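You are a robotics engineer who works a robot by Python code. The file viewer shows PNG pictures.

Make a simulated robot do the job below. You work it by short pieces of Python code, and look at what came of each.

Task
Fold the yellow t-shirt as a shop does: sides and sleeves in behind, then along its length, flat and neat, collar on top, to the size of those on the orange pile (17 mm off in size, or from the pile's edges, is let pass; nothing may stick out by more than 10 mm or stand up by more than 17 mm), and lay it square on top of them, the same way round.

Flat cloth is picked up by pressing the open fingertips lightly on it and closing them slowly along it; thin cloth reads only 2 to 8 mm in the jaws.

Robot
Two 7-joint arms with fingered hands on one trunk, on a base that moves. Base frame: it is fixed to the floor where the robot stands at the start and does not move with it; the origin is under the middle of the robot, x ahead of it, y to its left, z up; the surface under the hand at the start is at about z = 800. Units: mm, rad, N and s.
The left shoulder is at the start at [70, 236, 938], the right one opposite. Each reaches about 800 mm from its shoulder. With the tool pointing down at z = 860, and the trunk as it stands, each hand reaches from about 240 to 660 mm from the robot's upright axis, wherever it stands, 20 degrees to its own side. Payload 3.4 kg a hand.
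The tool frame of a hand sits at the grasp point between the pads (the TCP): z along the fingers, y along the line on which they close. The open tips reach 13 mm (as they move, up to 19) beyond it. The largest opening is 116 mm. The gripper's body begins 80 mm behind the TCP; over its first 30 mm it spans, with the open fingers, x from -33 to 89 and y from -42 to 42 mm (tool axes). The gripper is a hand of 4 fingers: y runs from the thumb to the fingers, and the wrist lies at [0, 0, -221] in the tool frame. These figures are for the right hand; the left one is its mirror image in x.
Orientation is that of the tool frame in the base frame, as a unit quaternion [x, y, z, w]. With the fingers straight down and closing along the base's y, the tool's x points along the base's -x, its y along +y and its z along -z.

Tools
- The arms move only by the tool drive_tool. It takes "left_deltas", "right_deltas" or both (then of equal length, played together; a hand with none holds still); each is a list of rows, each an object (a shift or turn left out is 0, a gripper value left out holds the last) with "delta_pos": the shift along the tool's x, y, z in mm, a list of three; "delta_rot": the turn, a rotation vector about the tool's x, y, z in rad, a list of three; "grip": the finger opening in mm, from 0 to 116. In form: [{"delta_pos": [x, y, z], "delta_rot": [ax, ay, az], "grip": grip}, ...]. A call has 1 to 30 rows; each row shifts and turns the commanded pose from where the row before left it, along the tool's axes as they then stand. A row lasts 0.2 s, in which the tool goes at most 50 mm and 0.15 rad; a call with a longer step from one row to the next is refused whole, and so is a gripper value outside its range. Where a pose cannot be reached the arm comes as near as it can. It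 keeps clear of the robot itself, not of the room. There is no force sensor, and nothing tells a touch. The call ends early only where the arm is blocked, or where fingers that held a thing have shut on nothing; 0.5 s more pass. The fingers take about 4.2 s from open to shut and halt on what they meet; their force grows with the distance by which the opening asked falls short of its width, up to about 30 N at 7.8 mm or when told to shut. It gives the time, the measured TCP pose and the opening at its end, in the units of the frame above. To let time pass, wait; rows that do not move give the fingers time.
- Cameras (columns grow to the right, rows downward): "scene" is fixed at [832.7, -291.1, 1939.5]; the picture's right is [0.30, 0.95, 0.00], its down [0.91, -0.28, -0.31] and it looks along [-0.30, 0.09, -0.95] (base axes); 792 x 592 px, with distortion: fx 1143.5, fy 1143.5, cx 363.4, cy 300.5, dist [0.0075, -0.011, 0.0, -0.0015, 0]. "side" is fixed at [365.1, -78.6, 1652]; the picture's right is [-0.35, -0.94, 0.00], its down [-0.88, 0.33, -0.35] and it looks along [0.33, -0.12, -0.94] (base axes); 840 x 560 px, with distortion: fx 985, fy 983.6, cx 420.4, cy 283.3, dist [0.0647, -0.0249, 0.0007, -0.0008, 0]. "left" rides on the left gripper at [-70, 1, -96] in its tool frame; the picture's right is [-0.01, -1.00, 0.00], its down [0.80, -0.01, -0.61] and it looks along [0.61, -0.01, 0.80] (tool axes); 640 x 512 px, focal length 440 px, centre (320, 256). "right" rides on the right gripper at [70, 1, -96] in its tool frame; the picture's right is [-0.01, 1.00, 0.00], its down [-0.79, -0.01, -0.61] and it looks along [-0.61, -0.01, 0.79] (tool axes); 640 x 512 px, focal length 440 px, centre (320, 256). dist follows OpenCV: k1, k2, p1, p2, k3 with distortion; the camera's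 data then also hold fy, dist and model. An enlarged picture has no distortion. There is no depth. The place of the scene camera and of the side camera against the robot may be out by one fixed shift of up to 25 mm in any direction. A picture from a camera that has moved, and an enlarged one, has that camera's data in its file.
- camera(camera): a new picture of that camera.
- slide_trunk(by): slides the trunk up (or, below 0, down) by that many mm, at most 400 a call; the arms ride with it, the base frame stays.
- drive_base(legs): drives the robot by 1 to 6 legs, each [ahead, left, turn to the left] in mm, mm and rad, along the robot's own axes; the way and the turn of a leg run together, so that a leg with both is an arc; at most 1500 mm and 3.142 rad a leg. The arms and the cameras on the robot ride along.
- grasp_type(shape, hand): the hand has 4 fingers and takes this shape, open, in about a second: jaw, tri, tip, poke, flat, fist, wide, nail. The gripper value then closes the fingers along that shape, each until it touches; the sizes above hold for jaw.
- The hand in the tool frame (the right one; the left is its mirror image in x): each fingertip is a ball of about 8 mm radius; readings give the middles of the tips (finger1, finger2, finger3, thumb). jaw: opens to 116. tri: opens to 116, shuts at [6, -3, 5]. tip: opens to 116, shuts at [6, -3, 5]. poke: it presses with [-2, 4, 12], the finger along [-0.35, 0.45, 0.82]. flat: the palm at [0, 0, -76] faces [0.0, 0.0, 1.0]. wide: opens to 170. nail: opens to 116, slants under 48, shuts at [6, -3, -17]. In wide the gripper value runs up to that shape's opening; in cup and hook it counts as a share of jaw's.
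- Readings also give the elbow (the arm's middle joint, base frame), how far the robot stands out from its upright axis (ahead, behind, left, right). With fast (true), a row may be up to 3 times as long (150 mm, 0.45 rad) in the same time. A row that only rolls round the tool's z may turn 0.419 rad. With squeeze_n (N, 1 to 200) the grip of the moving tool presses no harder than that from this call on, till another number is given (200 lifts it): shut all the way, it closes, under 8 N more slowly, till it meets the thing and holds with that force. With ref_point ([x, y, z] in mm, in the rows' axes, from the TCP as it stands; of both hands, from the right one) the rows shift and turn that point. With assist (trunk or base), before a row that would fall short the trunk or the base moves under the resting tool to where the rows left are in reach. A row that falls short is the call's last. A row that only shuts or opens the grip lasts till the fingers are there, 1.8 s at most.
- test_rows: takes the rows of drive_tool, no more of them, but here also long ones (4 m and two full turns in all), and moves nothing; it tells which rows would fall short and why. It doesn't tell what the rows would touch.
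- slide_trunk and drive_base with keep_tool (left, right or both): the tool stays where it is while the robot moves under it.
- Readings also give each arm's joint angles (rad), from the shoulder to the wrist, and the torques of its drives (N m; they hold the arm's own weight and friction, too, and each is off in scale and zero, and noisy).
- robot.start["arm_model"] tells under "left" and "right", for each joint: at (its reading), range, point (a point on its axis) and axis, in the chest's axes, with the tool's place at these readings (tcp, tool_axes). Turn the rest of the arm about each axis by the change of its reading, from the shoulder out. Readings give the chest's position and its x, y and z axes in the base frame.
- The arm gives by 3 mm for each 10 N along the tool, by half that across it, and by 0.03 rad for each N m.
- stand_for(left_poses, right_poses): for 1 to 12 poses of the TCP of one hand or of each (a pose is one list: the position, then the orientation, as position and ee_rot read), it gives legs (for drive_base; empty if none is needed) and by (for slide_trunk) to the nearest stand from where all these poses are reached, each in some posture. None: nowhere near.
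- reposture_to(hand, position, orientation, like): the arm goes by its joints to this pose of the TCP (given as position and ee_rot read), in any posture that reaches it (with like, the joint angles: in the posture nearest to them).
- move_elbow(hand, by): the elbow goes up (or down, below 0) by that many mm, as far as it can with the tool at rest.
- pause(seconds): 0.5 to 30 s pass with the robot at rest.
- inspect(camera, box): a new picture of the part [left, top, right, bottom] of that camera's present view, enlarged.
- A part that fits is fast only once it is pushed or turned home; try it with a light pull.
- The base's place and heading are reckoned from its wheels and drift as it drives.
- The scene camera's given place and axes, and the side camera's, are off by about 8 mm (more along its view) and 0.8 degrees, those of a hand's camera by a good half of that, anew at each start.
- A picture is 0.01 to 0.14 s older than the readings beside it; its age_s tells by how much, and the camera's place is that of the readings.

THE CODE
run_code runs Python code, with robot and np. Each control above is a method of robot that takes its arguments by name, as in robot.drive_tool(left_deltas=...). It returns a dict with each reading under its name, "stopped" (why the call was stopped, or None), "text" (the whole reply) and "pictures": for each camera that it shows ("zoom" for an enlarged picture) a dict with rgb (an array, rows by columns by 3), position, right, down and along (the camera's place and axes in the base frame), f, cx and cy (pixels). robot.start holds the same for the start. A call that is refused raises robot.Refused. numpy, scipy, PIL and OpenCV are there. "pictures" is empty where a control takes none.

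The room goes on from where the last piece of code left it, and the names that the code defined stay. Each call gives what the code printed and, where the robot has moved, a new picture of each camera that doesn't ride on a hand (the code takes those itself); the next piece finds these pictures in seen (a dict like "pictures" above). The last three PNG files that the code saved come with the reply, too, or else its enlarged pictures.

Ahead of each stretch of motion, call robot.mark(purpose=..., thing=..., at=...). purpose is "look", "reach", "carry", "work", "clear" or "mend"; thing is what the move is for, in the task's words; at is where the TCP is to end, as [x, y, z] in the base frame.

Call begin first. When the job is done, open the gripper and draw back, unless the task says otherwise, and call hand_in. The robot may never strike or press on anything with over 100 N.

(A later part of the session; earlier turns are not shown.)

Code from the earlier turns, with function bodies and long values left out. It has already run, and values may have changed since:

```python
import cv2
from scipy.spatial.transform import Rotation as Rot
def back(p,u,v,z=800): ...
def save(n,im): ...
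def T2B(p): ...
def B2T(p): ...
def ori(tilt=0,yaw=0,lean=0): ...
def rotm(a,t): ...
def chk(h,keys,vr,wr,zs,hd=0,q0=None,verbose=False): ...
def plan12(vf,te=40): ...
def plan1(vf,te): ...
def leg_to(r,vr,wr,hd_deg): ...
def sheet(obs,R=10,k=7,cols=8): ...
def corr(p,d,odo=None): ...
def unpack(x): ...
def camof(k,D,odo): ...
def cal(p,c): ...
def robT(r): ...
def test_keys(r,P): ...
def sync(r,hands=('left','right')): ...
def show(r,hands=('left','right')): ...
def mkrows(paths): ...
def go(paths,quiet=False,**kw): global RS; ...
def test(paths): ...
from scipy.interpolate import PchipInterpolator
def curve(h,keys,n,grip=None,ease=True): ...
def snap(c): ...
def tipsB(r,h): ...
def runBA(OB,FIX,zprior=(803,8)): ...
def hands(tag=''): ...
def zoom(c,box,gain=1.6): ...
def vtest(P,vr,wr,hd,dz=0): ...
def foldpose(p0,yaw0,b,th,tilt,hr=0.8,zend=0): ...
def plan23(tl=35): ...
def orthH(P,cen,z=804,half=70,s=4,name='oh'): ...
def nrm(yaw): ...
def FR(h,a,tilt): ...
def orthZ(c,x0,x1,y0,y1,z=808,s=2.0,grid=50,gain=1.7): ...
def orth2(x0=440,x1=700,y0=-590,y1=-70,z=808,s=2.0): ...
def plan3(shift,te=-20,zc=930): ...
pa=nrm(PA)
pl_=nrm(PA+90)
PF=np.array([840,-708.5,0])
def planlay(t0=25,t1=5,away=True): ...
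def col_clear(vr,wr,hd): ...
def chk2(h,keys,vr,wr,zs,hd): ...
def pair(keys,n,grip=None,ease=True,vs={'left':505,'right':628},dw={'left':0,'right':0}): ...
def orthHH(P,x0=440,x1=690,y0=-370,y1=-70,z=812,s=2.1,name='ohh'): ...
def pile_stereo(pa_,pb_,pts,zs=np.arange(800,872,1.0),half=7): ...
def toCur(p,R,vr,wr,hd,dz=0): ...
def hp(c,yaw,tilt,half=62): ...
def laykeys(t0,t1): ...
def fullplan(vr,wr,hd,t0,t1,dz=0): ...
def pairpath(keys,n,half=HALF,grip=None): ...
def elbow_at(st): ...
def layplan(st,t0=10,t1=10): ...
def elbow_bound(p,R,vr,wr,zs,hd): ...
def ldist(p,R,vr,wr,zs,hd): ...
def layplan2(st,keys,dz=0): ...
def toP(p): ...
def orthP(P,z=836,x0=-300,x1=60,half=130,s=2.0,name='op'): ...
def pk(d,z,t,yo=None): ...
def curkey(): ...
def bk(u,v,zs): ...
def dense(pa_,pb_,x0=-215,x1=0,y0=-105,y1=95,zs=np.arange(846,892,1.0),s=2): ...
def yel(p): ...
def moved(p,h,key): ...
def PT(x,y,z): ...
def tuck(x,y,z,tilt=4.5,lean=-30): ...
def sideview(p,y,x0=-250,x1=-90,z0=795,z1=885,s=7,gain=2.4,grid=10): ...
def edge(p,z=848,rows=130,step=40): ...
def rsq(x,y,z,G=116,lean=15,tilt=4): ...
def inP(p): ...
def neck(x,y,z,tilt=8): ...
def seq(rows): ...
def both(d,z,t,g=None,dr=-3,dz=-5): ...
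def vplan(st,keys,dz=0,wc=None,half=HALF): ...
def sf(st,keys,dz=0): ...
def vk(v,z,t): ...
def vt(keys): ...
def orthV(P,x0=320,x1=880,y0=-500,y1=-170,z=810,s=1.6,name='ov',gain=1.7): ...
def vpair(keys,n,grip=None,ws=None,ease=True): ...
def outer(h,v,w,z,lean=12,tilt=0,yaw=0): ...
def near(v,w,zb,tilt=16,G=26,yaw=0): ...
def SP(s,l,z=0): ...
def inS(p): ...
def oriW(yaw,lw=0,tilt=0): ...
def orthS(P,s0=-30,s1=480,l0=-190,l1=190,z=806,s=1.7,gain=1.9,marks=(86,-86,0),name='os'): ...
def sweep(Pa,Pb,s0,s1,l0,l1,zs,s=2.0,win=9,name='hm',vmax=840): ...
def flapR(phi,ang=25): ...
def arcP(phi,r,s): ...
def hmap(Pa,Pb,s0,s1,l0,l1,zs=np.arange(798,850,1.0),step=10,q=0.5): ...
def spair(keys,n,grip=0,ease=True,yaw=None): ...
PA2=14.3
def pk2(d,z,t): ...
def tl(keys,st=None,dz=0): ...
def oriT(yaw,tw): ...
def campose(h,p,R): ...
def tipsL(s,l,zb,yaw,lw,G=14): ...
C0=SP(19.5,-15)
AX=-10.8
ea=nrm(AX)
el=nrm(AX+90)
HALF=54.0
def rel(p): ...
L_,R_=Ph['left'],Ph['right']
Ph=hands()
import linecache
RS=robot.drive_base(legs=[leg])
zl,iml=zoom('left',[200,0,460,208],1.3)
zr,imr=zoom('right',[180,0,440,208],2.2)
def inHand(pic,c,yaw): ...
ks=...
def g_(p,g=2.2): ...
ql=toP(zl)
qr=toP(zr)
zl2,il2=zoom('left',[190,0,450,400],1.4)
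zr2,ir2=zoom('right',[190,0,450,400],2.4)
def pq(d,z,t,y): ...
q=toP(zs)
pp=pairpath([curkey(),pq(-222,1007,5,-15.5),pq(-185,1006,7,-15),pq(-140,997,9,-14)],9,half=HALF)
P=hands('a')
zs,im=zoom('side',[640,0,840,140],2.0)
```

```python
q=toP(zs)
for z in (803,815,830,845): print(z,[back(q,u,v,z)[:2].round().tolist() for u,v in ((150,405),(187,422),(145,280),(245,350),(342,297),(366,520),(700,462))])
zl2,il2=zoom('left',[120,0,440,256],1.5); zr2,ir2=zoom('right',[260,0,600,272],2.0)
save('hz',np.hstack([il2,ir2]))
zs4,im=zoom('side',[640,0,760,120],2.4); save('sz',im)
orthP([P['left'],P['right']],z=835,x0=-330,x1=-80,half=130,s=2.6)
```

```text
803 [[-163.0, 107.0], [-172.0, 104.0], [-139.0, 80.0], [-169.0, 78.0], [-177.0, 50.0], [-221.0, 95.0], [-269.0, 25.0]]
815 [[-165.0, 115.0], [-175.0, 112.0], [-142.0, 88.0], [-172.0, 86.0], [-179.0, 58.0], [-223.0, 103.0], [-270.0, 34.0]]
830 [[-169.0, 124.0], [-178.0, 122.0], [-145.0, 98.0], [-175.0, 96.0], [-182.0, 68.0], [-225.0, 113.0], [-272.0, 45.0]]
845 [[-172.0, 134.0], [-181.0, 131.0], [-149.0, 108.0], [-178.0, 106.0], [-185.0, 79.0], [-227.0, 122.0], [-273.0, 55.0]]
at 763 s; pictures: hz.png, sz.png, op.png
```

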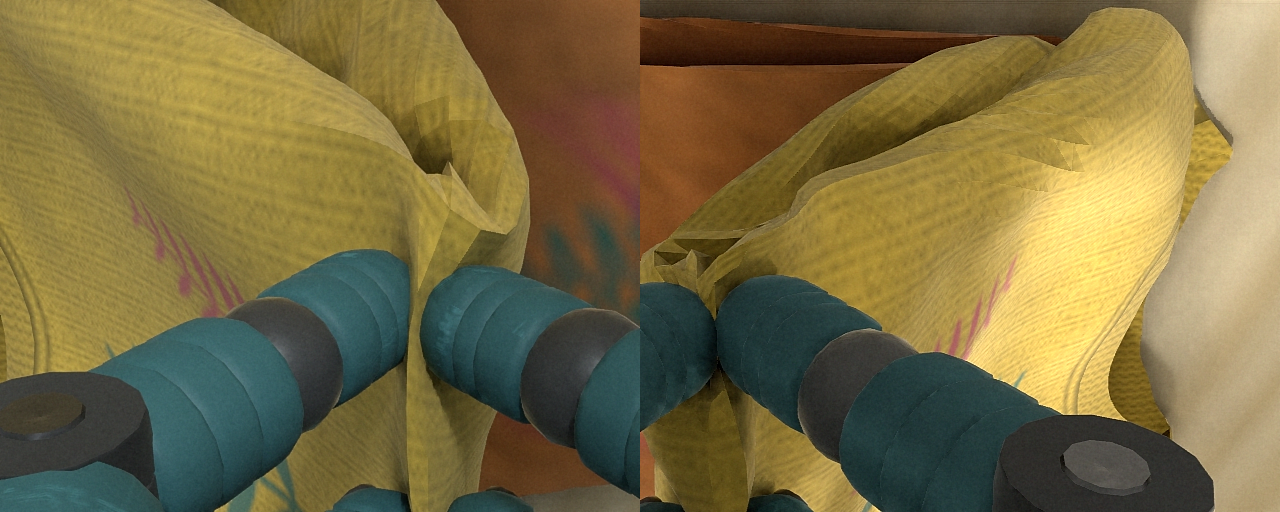

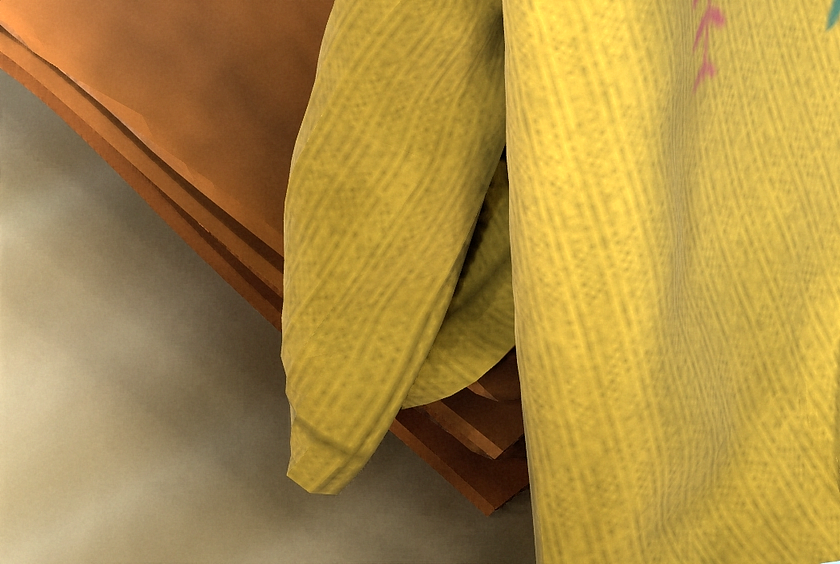

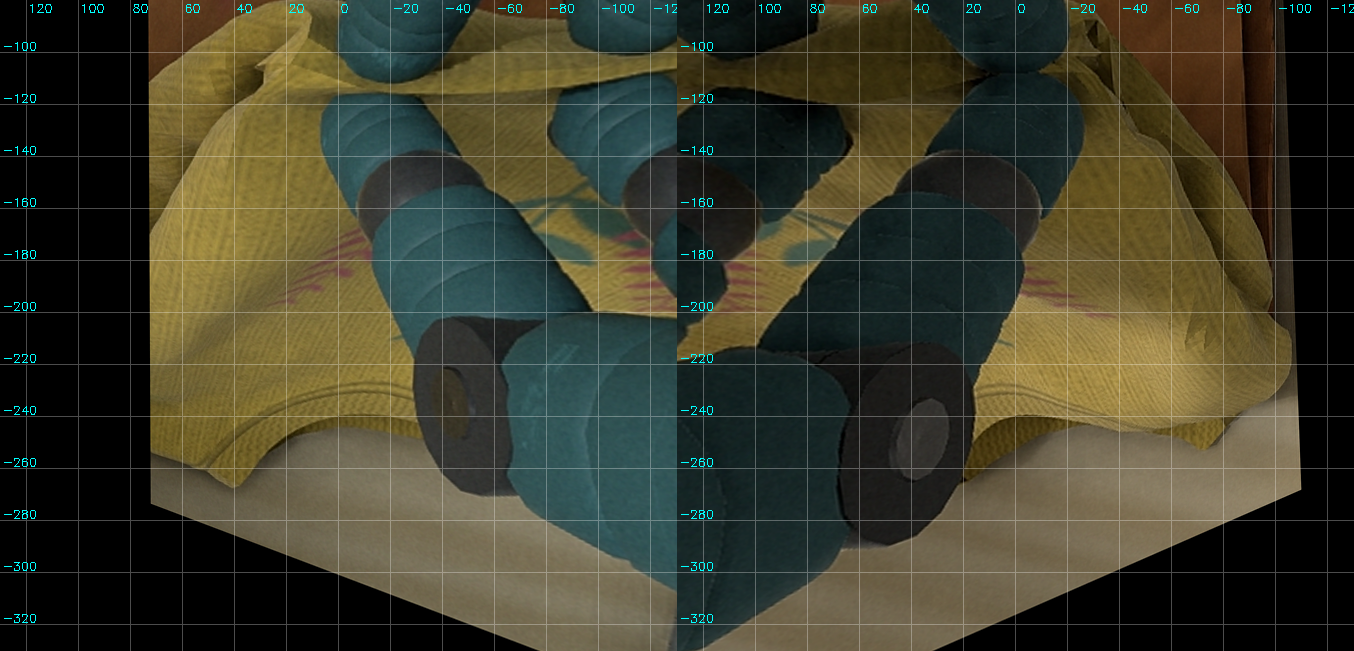

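```python
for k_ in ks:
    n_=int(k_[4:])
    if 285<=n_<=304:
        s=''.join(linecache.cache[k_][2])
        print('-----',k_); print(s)
print(C0,ea,el,AX)
```

```text
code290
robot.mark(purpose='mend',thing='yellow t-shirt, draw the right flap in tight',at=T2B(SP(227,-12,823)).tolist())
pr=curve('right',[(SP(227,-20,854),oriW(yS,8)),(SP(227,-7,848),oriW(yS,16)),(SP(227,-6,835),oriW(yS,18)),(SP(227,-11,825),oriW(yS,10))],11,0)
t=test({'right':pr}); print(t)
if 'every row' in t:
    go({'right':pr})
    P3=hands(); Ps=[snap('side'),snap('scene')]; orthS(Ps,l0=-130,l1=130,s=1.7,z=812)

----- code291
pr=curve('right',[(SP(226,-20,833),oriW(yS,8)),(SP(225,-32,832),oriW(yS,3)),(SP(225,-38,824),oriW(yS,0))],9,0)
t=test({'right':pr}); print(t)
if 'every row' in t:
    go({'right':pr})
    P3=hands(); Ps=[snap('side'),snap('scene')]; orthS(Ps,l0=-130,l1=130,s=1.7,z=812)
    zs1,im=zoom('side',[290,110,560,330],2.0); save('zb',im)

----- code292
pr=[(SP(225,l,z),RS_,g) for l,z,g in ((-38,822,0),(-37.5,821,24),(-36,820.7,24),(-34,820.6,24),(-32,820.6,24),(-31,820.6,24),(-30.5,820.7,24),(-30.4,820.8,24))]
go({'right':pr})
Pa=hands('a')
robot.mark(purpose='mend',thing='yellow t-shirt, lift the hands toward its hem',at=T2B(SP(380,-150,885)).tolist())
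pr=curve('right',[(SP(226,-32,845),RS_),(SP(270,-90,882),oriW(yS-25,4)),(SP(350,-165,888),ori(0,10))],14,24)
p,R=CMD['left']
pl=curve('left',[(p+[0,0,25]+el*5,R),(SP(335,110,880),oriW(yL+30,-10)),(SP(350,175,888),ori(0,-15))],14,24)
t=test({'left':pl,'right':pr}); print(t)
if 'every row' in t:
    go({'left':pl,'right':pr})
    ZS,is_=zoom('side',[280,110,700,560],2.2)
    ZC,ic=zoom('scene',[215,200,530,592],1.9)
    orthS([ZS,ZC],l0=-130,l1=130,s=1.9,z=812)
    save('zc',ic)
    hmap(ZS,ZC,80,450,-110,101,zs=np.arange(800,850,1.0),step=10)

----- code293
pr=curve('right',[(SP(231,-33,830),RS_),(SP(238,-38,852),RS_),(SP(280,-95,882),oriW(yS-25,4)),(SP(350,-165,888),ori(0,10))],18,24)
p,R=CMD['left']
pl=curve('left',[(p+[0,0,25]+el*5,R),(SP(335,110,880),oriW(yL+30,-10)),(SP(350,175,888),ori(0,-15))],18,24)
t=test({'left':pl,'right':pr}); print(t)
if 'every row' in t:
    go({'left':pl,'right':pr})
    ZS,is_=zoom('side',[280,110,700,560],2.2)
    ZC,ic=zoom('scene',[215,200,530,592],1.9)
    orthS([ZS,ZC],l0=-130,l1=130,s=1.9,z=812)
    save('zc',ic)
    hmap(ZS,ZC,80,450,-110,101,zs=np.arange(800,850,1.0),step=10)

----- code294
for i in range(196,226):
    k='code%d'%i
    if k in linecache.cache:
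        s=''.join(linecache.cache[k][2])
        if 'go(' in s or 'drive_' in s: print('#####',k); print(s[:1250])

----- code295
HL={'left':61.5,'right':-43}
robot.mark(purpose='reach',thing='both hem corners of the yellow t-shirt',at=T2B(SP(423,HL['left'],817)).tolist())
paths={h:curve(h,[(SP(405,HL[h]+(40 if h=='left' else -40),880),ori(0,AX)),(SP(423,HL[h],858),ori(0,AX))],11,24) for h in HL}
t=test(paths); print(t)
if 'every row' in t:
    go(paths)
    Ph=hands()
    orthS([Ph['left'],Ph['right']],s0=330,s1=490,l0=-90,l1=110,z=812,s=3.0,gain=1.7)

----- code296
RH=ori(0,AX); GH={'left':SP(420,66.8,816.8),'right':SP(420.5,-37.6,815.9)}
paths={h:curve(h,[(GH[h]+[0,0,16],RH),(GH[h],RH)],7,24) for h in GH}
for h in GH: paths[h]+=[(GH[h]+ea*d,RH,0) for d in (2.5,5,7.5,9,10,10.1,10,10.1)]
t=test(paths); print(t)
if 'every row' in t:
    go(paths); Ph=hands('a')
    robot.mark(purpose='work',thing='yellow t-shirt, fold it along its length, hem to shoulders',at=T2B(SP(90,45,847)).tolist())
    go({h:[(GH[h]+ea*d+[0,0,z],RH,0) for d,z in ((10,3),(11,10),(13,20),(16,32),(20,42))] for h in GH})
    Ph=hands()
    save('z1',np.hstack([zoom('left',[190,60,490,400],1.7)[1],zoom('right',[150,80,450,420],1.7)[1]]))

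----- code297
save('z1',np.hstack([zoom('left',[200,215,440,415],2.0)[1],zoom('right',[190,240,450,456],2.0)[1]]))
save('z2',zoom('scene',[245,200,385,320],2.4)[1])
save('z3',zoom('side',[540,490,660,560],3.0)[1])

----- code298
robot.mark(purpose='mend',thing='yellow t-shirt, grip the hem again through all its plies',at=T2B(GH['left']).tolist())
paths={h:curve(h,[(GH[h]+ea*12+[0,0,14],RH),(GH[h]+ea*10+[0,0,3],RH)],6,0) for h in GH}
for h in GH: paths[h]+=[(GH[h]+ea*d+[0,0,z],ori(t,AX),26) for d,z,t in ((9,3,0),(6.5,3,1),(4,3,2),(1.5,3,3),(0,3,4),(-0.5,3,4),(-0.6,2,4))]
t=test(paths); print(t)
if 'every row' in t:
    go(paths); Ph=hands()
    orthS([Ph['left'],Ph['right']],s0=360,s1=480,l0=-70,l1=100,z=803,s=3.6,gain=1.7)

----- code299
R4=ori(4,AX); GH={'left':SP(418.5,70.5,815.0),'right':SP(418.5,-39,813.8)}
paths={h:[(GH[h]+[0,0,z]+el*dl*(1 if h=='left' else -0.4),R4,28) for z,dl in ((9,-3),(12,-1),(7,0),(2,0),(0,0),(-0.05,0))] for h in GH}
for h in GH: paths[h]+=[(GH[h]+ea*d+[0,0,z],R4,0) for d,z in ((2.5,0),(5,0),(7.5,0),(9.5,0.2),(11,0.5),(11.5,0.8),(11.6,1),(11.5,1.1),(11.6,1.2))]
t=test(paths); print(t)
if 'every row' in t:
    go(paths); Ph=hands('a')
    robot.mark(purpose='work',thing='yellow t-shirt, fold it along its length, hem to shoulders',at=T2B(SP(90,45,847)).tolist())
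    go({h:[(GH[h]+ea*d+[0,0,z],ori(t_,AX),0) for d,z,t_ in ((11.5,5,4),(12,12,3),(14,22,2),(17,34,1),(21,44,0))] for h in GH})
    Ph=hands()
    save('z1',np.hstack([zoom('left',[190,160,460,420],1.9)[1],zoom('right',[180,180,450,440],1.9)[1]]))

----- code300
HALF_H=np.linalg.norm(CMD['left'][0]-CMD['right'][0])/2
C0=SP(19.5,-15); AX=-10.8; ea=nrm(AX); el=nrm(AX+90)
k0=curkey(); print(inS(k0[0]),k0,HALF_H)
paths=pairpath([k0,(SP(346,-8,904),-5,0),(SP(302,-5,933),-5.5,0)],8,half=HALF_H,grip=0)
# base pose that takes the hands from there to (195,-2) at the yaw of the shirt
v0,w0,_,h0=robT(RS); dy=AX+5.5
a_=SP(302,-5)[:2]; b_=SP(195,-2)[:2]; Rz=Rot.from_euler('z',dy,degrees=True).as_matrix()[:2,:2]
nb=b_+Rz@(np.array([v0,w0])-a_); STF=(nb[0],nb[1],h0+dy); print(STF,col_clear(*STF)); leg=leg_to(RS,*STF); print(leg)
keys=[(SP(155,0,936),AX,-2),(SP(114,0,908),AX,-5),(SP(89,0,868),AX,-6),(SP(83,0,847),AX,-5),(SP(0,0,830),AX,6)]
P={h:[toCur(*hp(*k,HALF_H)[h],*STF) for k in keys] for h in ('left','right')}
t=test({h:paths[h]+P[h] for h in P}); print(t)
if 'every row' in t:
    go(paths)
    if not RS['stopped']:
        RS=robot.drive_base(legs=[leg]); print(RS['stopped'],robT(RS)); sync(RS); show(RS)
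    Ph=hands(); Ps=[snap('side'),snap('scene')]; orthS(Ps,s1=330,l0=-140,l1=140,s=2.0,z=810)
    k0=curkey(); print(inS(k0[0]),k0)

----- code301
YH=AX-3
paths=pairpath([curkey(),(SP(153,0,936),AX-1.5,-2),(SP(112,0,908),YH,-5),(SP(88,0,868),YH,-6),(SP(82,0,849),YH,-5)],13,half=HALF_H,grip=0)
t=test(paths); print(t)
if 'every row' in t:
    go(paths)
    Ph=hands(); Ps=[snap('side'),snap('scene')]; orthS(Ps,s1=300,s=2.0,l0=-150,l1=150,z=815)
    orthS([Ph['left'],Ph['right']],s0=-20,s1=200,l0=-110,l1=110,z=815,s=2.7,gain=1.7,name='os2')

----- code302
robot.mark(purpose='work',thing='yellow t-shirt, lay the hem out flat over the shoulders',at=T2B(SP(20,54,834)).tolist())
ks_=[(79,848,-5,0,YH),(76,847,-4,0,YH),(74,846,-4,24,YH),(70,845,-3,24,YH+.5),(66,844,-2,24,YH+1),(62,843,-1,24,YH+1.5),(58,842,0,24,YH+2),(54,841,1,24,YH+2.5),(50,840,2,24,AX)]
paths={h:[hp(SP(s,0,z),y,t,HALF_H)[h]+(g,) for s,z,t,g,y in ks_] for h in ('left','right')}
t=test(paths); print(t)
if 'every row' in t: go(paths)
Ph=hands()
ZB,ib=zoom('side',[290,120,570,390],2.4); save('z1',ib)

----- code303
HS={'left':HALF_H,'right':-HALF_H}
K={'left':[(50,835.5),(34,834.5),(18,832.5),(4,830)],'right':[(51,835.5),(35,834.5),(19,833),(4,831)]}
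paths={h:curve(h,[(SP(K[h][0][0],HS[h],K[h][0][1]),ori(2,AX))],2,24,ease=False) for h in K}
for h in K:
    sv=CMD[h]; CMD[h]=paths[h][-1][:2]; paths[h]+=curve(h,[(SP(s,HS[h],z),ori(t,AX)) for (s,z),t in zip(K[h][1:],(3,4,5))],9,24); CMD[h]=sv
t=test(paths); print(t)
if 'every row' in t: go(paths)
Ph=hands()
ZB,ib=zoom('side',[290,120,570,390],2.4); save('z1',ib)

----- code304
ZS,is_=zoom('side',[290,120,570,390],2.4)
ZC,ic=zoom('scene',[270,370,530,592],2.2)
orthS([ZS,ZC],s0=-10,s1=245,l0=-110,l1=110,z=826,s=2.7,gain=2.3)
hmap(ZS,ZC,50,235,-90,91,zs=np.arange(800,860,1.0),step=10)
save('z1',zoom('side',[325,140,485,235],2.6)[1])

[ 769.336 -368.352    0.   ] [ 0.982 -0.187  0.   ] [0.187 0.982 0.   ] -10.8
at 763 s; pictures: none, as the robot has not moved
```

```python
def crop(p,g=1.5,b=(200,0,460,300),f=1.6): return cv2.resize(np.clip(p['rgb'][b[1]:b[3],b[0]:b[2]].astype(float)*g,0,255).astype(np.uint8),None,fx=f,fy=f,interpolation=cv2.INTER_CUBIC)
save('cmp',np.hstack([crop(L_,1.8),crop(Ph['left'],1.8),crop(P['left'],1.3)]))
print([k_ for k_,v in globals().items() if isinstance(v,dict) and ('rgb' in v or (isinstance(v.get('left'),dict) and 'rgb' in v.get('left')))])
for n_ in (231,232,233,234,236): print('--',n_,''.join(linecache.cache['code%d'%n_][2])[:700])
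```

```text
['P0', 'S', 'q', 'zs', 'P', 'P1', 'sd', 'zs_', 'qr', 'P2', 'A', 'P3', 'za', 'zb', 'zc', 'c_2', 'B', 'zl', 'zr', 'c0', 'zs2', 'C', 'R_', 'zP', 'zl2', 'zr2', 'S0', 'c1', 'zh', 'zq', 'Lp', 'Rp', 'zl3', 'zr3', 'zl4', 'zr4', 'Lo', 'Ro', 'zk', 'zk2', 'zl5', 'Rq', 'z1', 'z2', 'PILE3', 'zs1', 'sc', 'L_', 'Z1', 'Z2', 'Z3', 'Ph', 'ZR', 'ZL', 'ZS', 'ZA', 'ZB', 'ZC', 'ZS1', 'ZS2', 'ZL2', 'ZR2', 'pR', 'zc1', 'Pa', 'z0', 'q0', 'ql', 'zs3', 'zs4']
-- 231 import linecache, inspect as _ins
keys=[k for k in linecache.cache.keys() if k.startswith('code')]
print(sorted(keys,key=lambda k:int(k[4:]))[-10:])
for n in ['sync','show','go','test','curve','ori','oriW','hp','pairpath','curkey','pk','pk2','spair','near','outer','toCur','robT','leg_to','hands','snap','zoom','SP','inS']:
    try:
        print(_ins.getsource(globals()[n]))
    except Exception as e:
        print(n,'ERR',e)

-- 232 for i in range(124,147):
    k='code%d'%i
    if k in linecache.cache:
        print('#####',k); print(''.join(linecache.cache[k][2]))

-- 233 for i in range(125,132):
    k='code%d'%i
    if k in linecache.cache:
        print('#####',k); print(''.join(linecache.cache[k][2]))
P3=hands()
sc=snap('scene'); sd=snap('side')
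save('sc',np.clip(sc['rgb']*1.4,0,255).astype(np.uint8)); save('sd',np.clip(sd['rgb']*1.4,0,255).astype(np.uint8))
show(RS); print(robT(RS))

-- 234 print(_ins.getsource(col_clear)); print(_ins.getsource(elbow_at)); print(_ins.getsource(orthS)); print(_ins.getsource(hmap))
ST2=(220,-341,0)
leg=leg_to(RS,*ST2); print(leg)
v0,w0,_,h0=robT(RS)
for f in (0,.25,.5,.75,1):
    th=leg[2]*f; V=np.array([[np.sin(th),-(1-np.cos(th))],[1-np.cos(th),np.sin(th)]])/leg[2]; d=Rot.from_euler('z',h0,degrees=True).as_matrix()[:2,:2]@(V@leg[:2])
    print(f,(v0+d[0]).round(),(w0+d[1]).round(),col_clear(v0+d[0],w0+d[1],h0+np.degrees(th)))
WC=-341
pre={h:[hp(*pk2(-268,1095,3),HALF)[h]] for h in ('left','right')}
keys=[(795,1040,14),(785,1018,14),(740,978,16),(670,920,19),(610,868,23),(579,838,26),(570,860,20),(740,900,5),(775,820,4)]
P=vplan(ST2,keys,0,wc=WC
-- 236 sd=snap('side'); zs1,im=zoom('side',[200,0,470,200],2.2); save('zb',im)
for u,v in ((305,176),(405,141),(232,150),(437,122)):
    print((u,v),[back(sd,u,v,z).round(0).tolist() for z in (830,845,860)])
at 763 s; pictures: cmp.png
```

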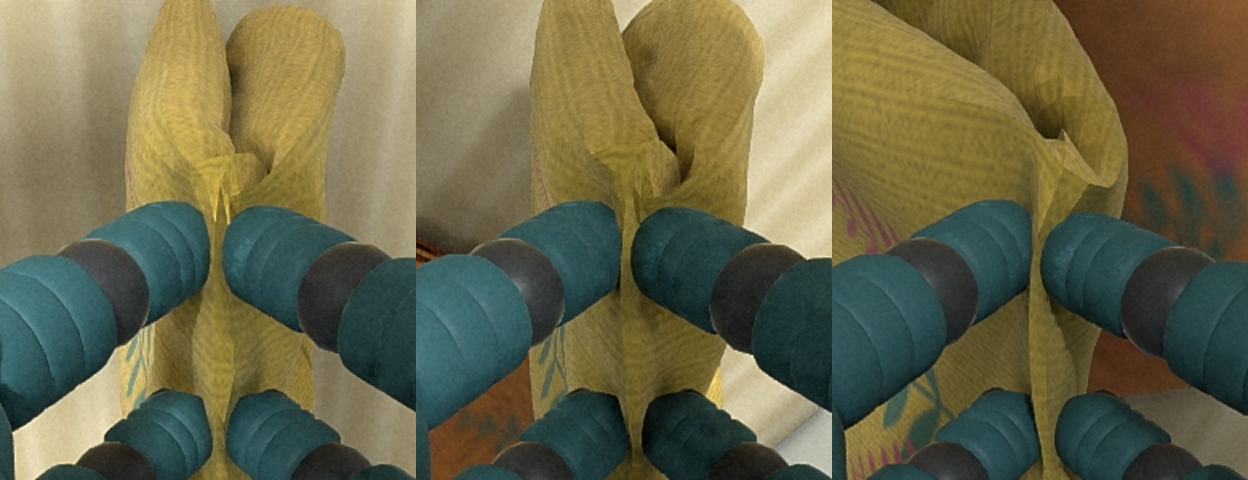

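```python
def hr(c,yaw,tilt,roll,half=HALF):
    Rr=(Rot.from_euler('z',yaw,degrees=True)*Rot.from_euler('y',-tilt,degrees=True)*Rot.from_euler('x',roll,degrees=True)); l=Rr.apply([0,1,0]); R=ori(tilt,yaw,roll)
    return {'left':(np.array(c)+l*half,R),'right':(np.array(c)-l*half,R)}
def rollpath(keys,n,half=HALF,grip=None):
    K=np.array([list(c)+[y,t,r] for c,y,t,r in keys],float); d=np.linalg.norm(np.diff(K*[1,1,1,2.5,2,3],axis=0),axis=1); t=np.r_[0,np.cumsum(d)]/d.sum()
    u=np.arange(1,n+1)/n; u=np.clip(u-0.5*np.sin(2*np.pi*u)/(2*np.pi),0,1); F=PchipInterpolator(t,K)(u)
    return {h:[hr(f[:3],f[3],f[4],f[5],half)[h]+(grip,) for f in F] for h in ('left','right')}
def pr_(d,y,z,t,r,yaw=PA2): return (PF+pa*d+pl_*y+[0,0,z],yaw,t,r)
for end in [(-240,120,1100,3,38),(-200,130,1100,3,38),(-240,120,1100,10,38),(-200,150,1100,3,42)]:
    keys=[curkey()+(0,),pr_(-162,-12,1034,8,0),pr_(-205,5,1075,5,5),pr_(*end)]
    up=rollpath(keys,20)
    print(end,test(up)[:500]); 
    p,R,_=up['right'][-1]; print('   right wrist',(p-R[:,2]*221).round())
am=robot.start['arm_model']['right']; print([j['range'] for j in am['joints']] if 'joints' in am else am.keys())
```

```text
(-240, 120, 1100, 3, 38) left hand would fall short: row 14, 15, 16, 17, 18, 19, 20 (row 14: the arm would meet the robot's body; short by 14.0 mm and 0.07 rad; no clear posture reaches the last pose from here; it does with the base 100.0 mm ahead and 0.0 to the left; it does with the tool turned by [-0.087, -0.209, -0.122] rad about the base axes; with assist the robot looks for a place from which the rows are in reach)
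   right wrist [ 616. -821. 1241.]
(-200, 130, 1100, 3, 38) left hand would fall short: row 19, 20 (row 19: the arm would meet the robot's body; short by 5.0 mm and 0.017 rad; the last pose is in reach with the trunk moved by 50.0 mm; with assist the robot looks for a place from which the rows are in reach)
   right wrist [ 653. -803. 1241.]
(-240, 120, 1100, 10, 38) left hand would fall short: row 14, 15, 16, 17, 18, 19, 20 (row 14: joint 2, 6 at its end (1 is at the shoulder); short by 13.0 mm and 0.07 rad; no clear posture reaches the last pose from here; it does with the base 100.0 mm ahead and 0.0 to the left; it does with the tool turned by [-0.227, -0.122, -0.052] rad about the base axes; with assist the robot looks for a place from which the rows are in reach)
   right wrist [ 599. -826. 1239.]
(-200, 150, 1100, 3, 42) left hand would fall short: row 18, 19, 20 (row 18: the arm would meet the robot's body; short by 5.0 mm and 0.017 rad; the last pose is in reach with the trunk moved by 50.0 mm; with assist the robot looks for a place from which the rows are in reach)
   right wrist [ 651. -792. 1228.]
dict_keys(['at', 'range', 'point', 'axis', 'slides', 'tcp', 'tool_axes'])
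at 763 s; pictures: scene, side
```

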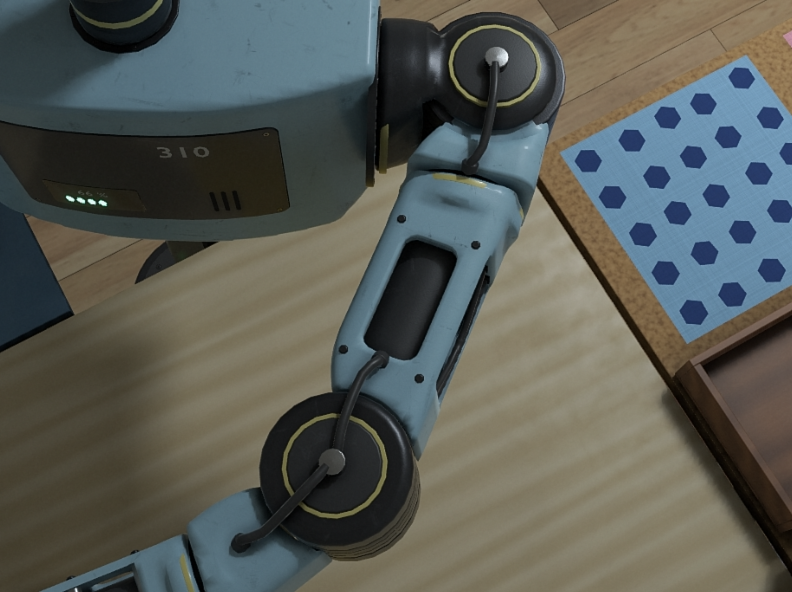

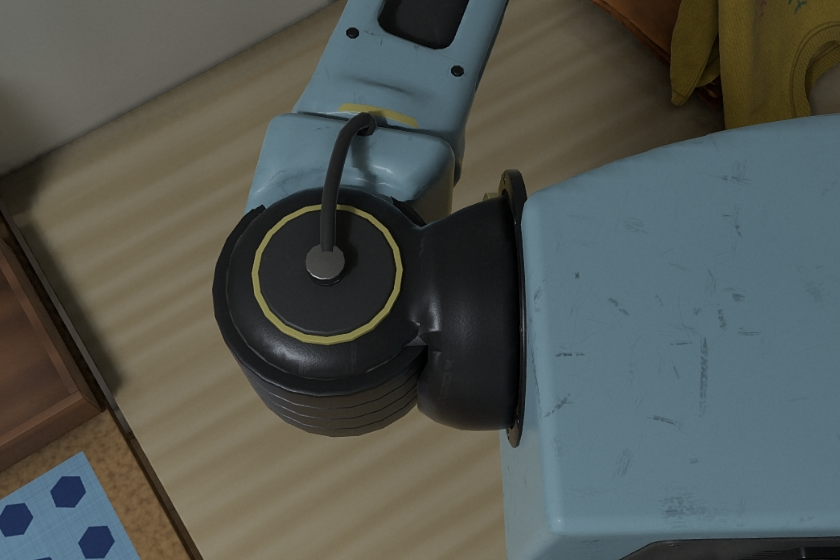

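```python
for end in [(-170,125,1095,2,38),(-170,125,1095,-2,38),(-150,140,1095,0,42),(-185,120,1090,0,38)]:
    keys=[curkey()+(0,),pr_(-158,-12,1036,8,0),pr_(-185,5,1080,5,5),pr_(*end)]
    up=rollpath(keys,20)
    print(end,test(up)[:400]); 
    p,R,_=up['right'][-1]; print('   right wrist',(p-R[:,2]*221).round())
print(am['range'])
```

```text
(-170, 125, 1095, 2, 38) left hand would fall short: row 20 (row 20: the arm would meet the robot's body; short by 7.0 mm and 0.035 rad; the last pose is in reach with the trunk moved by 50.0 mm; with assist the robot looks for a place from which the rows are in reach)
   right wrist [ 685. -800. 1236.]
(-170, 125, 1095, -2, 38) every row is in reach
   right wrist [ 695. -797. 1236.]
(-150, 140, 1095, 0, 42) left hand would fall short: row 18, 19, 20 (row 18: the arm would meet the robot's body; short by 6.0 mm and 0.035 rad; the last pose is in reach with the trunk moved by 50.0 mm; with assist the robot looks for a place from which the rows are in reach)
   right wrist [ 708. -789. 1223.]
(-185, 120, 1090, 0, 38) left hand would fall short: row 19, 20 (row 19: the arm would meet the robot's body; short by 6.0 mm and 0.035 rad; the last pose is in reach with the trunk moved by 50.0 mm; with assist the robot looks for a place from which the rows are in reach)
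   right wrist [ 677. -807. 1231.]
[[-1.15192, 2.96706], [-0.40143, 2.56563], [-2.56563, 2.56563], [0.03491, 2.51327], [-2.86234, 2.86234], [-2.00713, 2.00713], [-3.00197, 3.00197]]
at 763 s; pictures: scene, side
```

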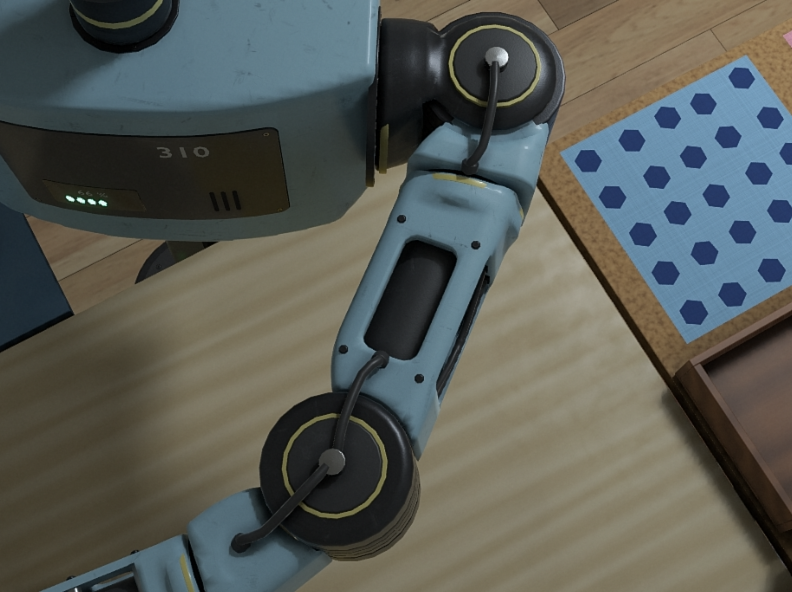

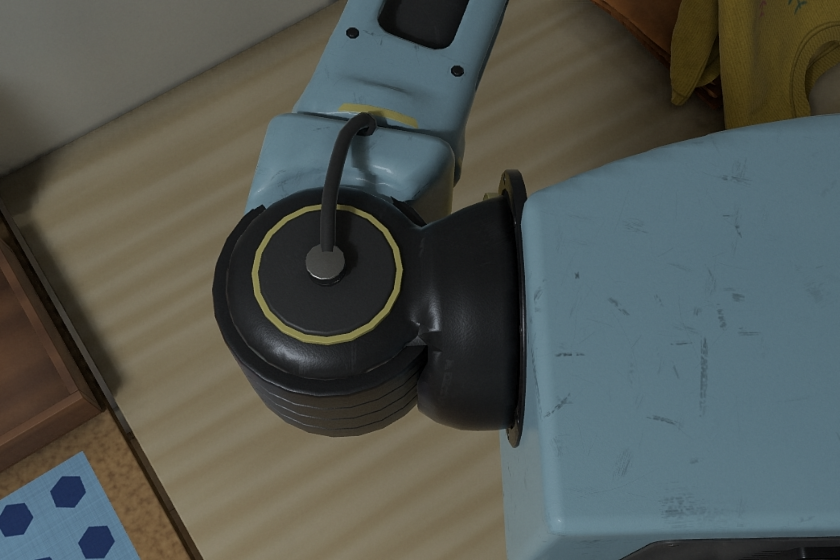

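```python
END=(-170,125,1095,-2,38)
keys=[curkey()+(0,),pr_(-168,-13,1036,7,0),pr_(-212,-8,1084,4,2),pr_(-198,55,1100,1,19),pr_(*END)]
up=rollpath(keys,22); t=test(up); print(t)
robot.mark(purpose='mend',thing='yellow t-shirt, tip it so that its sagged left flap slides back in',at=T2B(up['left'][-1][0]).tolist())
if 'every row' in t:
    go(up); print(B2T(RS['right_elbow']))
    Pr1=hands('a')
```

```text
left hand would fall short: row 22 (row 22: the arm would meet the robot's body; short by 4.0 mm and 0.017 rad; the last pose is in reach with the trunk moved by 50.0 mm; with assist the robot looks for a place from which the rows are in reach)
at 763 s; pictures: scene, side
```

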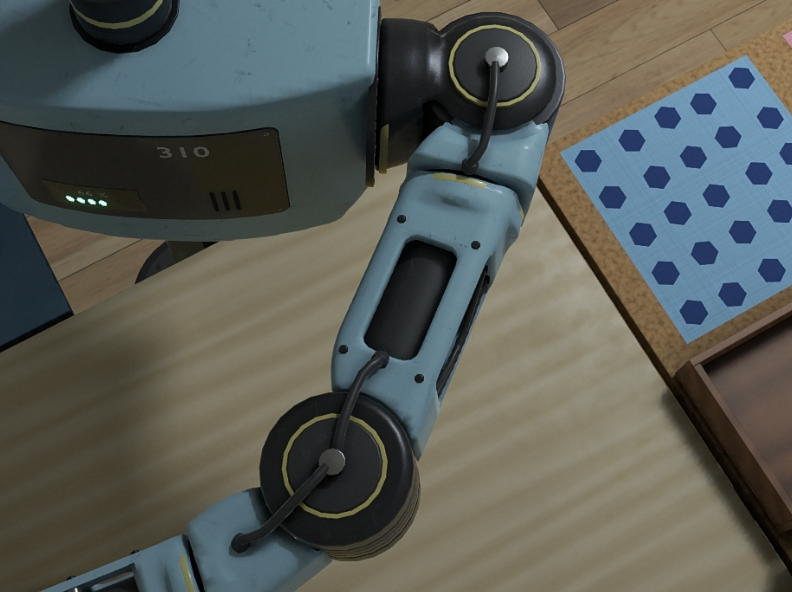

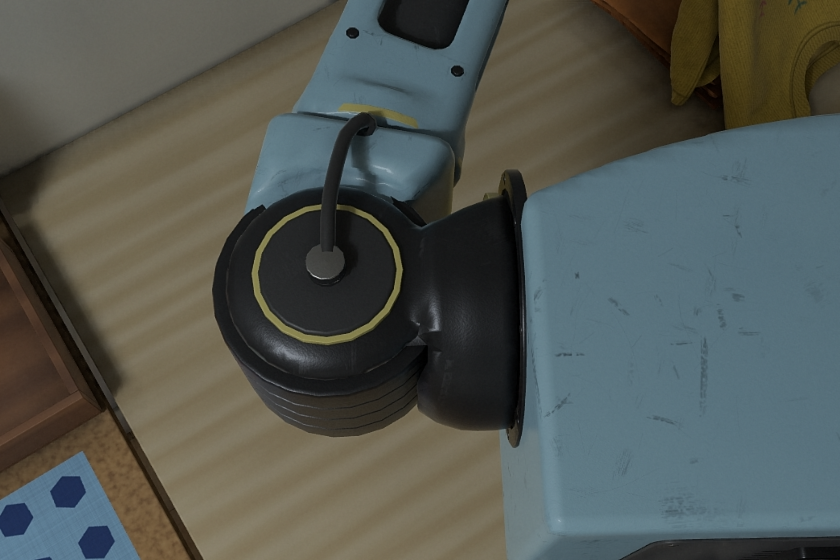

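```python
done=False
for END in [(-168,165,1092,-3,38),(-160,170,1088,-5,37),(-160,160,1085,-6,35)]:
    keys=[curkey()+(0,),pr_(-168,-13,1036,7,0),pr_(-212,-8,1084,4,2),pr_(-196,72,1099,0,19),pr_(*END)]
    up=rollpath(keys,22); t=test(up); print(END,t[:200])
    if 'every row' in t:
        robot.mark(purpose='mend',thing='yellow t-shirt, tip it so that its sagged left flap slides back in',at=T2B(up['left'][-1][0]).tolist())
        go(up); print(B2T(RS['right_elbow']))
        Pr1=hands('a'); break
```

```text
(-168, 165, 1092, -3, 38) every row is in reach
left t 768.6 pos [ 629.9 -546.4 1125. ] err [-0.1 -1.9 -0.2] rot [ 0.001 -0.001 -0.   ] gap 0.0
    tips [[-19.1, 10.1, 5.5], [18.6, 8.8, 4.7], [19.0, -6.6, 3.9], [-16.8, -3.3, 2.7]] q [2.0, -0.1, -1.96, 1.18, -0.73, 1.98, 1.95] tq [13.04, 1.01, 4.73, -3.37, 0.32, 0.67, -0.08]
right t 768.6 pos [ 648.3 -629.4 1058.1] err [ 0.7 -1.5 -0.7] rot [-0.001  0.001  0.002] gap 0.0
    tips [[19.2, 9.2, 6.0], [-18.7, 7.8, 5.9], [-18.3, -7.4, 3.9], [17.6, -6.6, 5.2]] q [1.78, 0.53, -1.9, 1.45, -0.69, 1.41, -0.03] tq [12.22, -0.04, 6.22, -1.3, 0.48, -0.04, 0.11]
[ 396.482 -824.386 1287.   ]
at 769 s; pictures: scene, side, handsa.png
```

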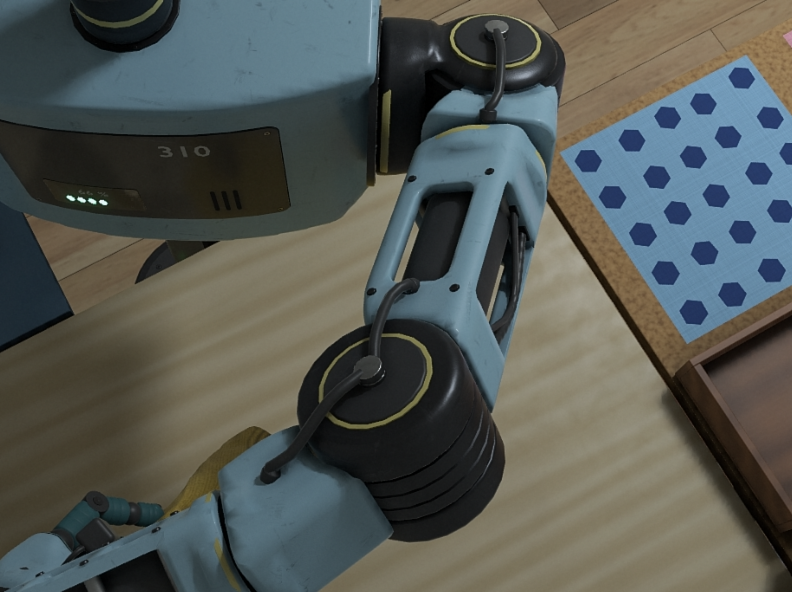

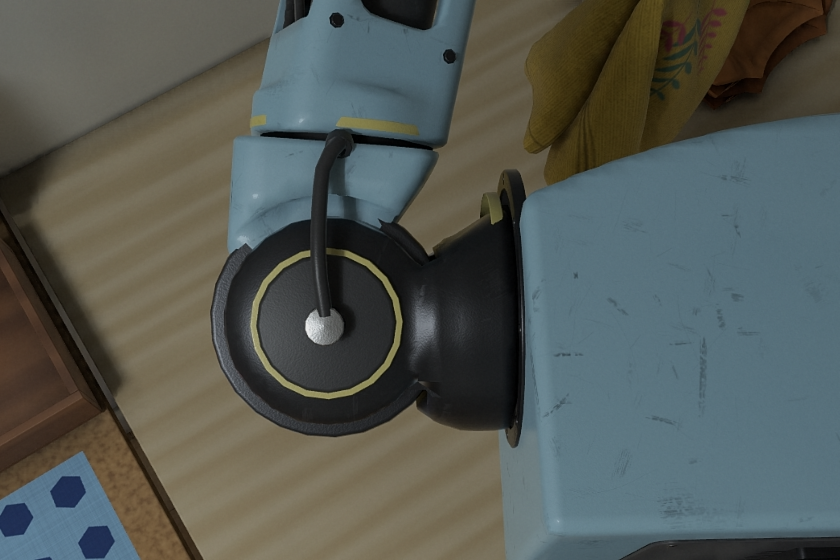

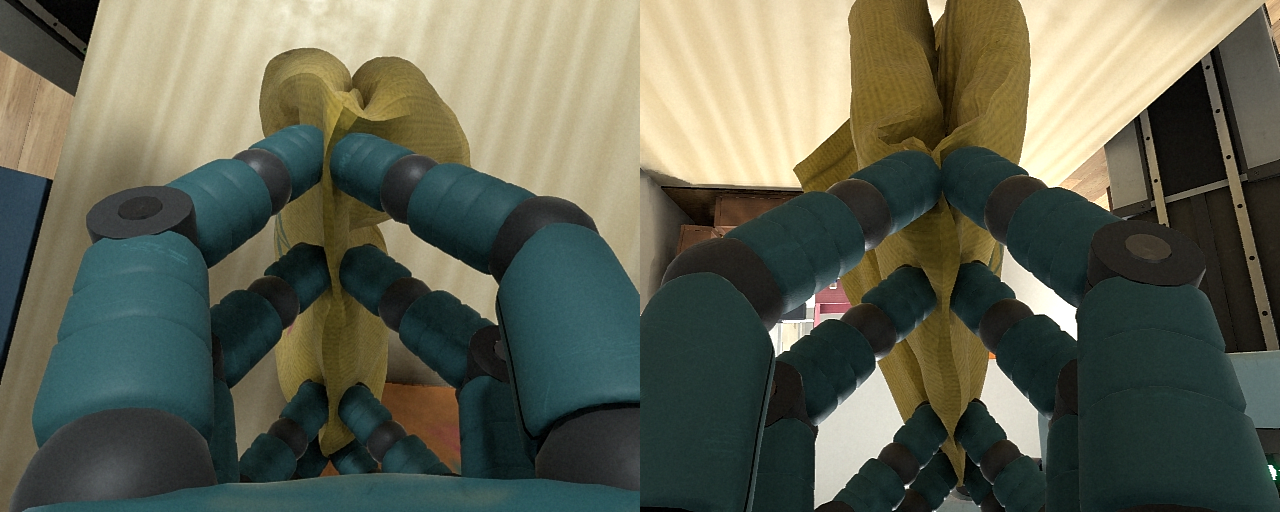

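```python
zA,imA=zoom('side',[480,0,780,200],2.2)
RS=robot.pause(seconds=7)
Pr2=hands('a'); zB,imB=zoom('side',[480,0,780,200],2.2)
save('sz',np.hstack([imA[:,:640],imB[:,:640]]))
```

```text
at 777 s; pictures: scene, side, handsa.png, sz.png
```

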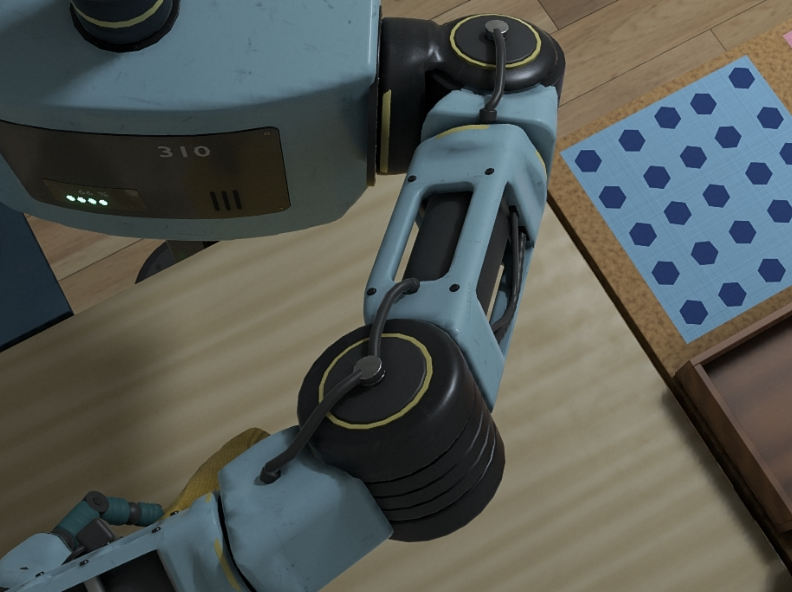

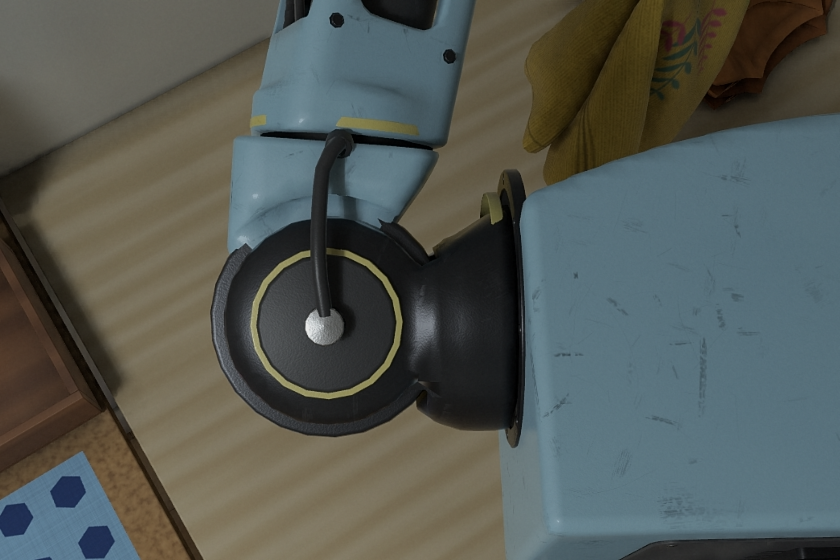

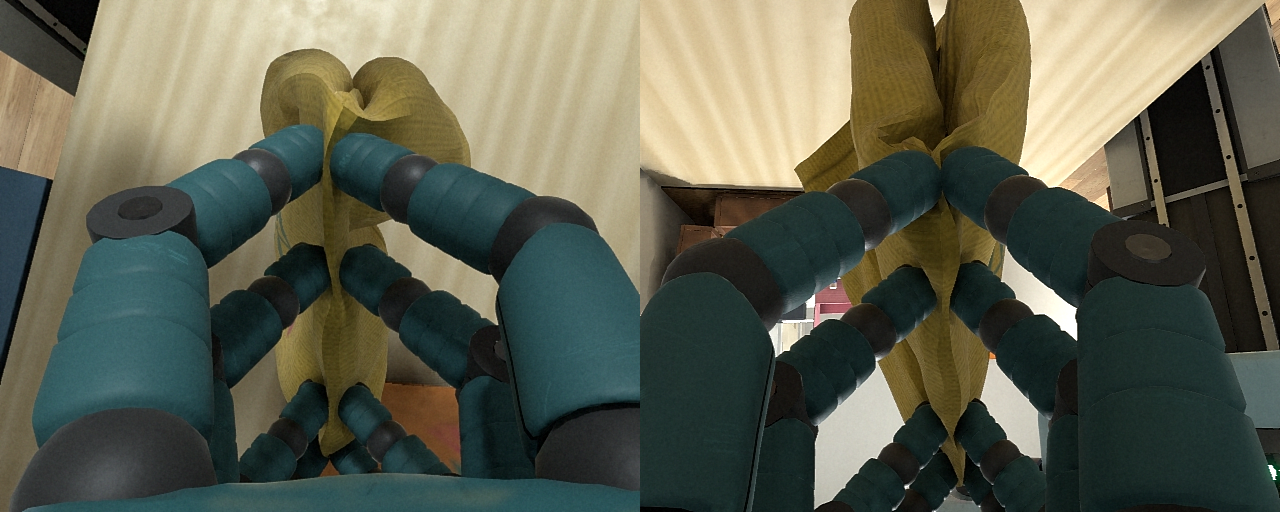

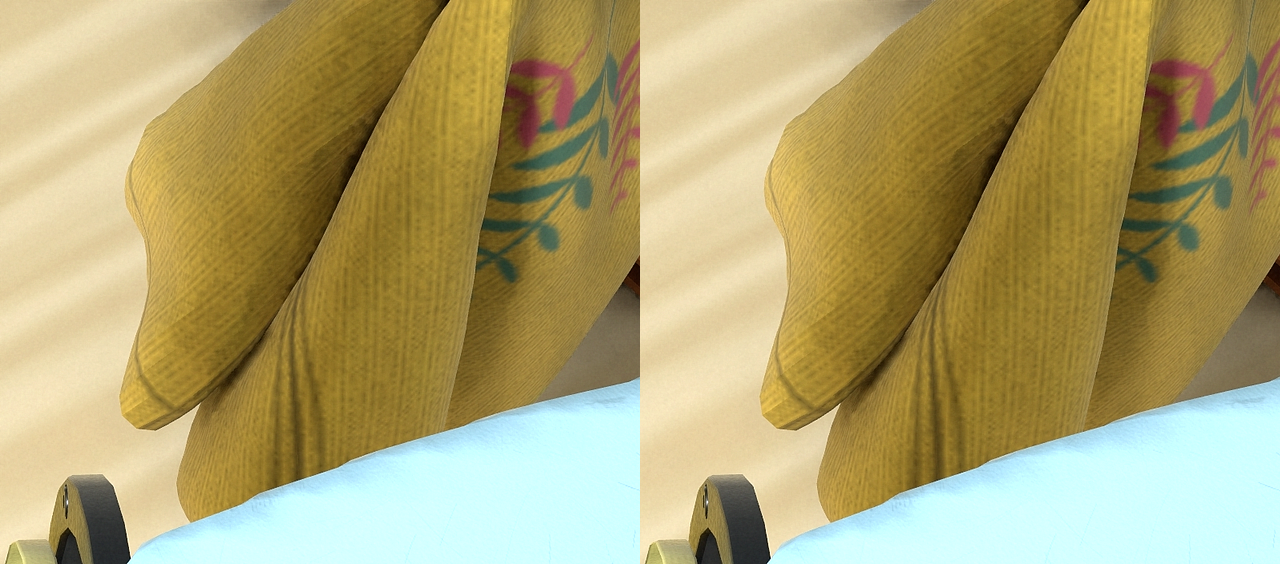

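```python
WC=-341
ST2=(235,-341,0)
leg=leg_to(RS,*ST2); print(leg)
v0,w0,_,h0=robT(RS)
for f in (0,.25,.5,.75,1):
    th=leg[2]*f; V=np.array([[np.sin(th),-(1-np.cos(th))],[1-np.cos(th),np.sin(th)]])/leg[2]; d=Rot.from_euler('z',h0,degrees=True).as_matrix()[:2,:2]@(V@leg[:2])
    print(f,(v0+d[0]).round(),(w0+d[1]).round(),col_clear(v0+d[0],w0+d[1],h0+np.degrees(th)))
for ST2 in [(235,-341,0),(250,-341,0)]:
  for vv,zz,tt in [(790,1095,13),(805,1092,14)]:
    pre=toCur(np.array([vv,WC,zz]),np.eye(3),*ST2)[0]; yw=h0-ST2[2]
    p1=rollpath([pr_(*END),(pre,yw,tt,0)],16)
    keys=[(812,1048,15),(797,1018,15),(740,996,16),(682,960,18),(634,912,21),(598,866,24),(582,839,26),(576,862,20),(700,892,7),(748,823,4)]
    Pl={h:[toCur(*hp([v,WC,z],0,t,HALF)[h],*ST2) for v,z,t in keys] for h in p1}
    print(ST2,vv,pre.round(),test({h:p1[h]+Pl[h] for h in p1})[:330])
```

```text
[-80.68132083533786, -1.0935179205713486, 0.5566754979953026]
0 312.0 -362.0 (25, 136)
0.25 294.0 -353.0 (63, 127)
0.5 275.0 -346.0 (100, 117)
0.75 255.0 -342.0 (138, 105)
1 235.0 -341.0 (174, 93)
(235, -341, 0) 790 [ 783. -655. 1095.] every row is in reach
(235, -341, 0) 805 [ 796. -663. 1092.] every row is in reach
(250, -341, 0) 790 [ 770. -647. 1095.] every row is in reach
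(250, -341, 0) 805 [ 783. -655. 1092.] every row is in reach
at 777 s; pictures: scene, side
```

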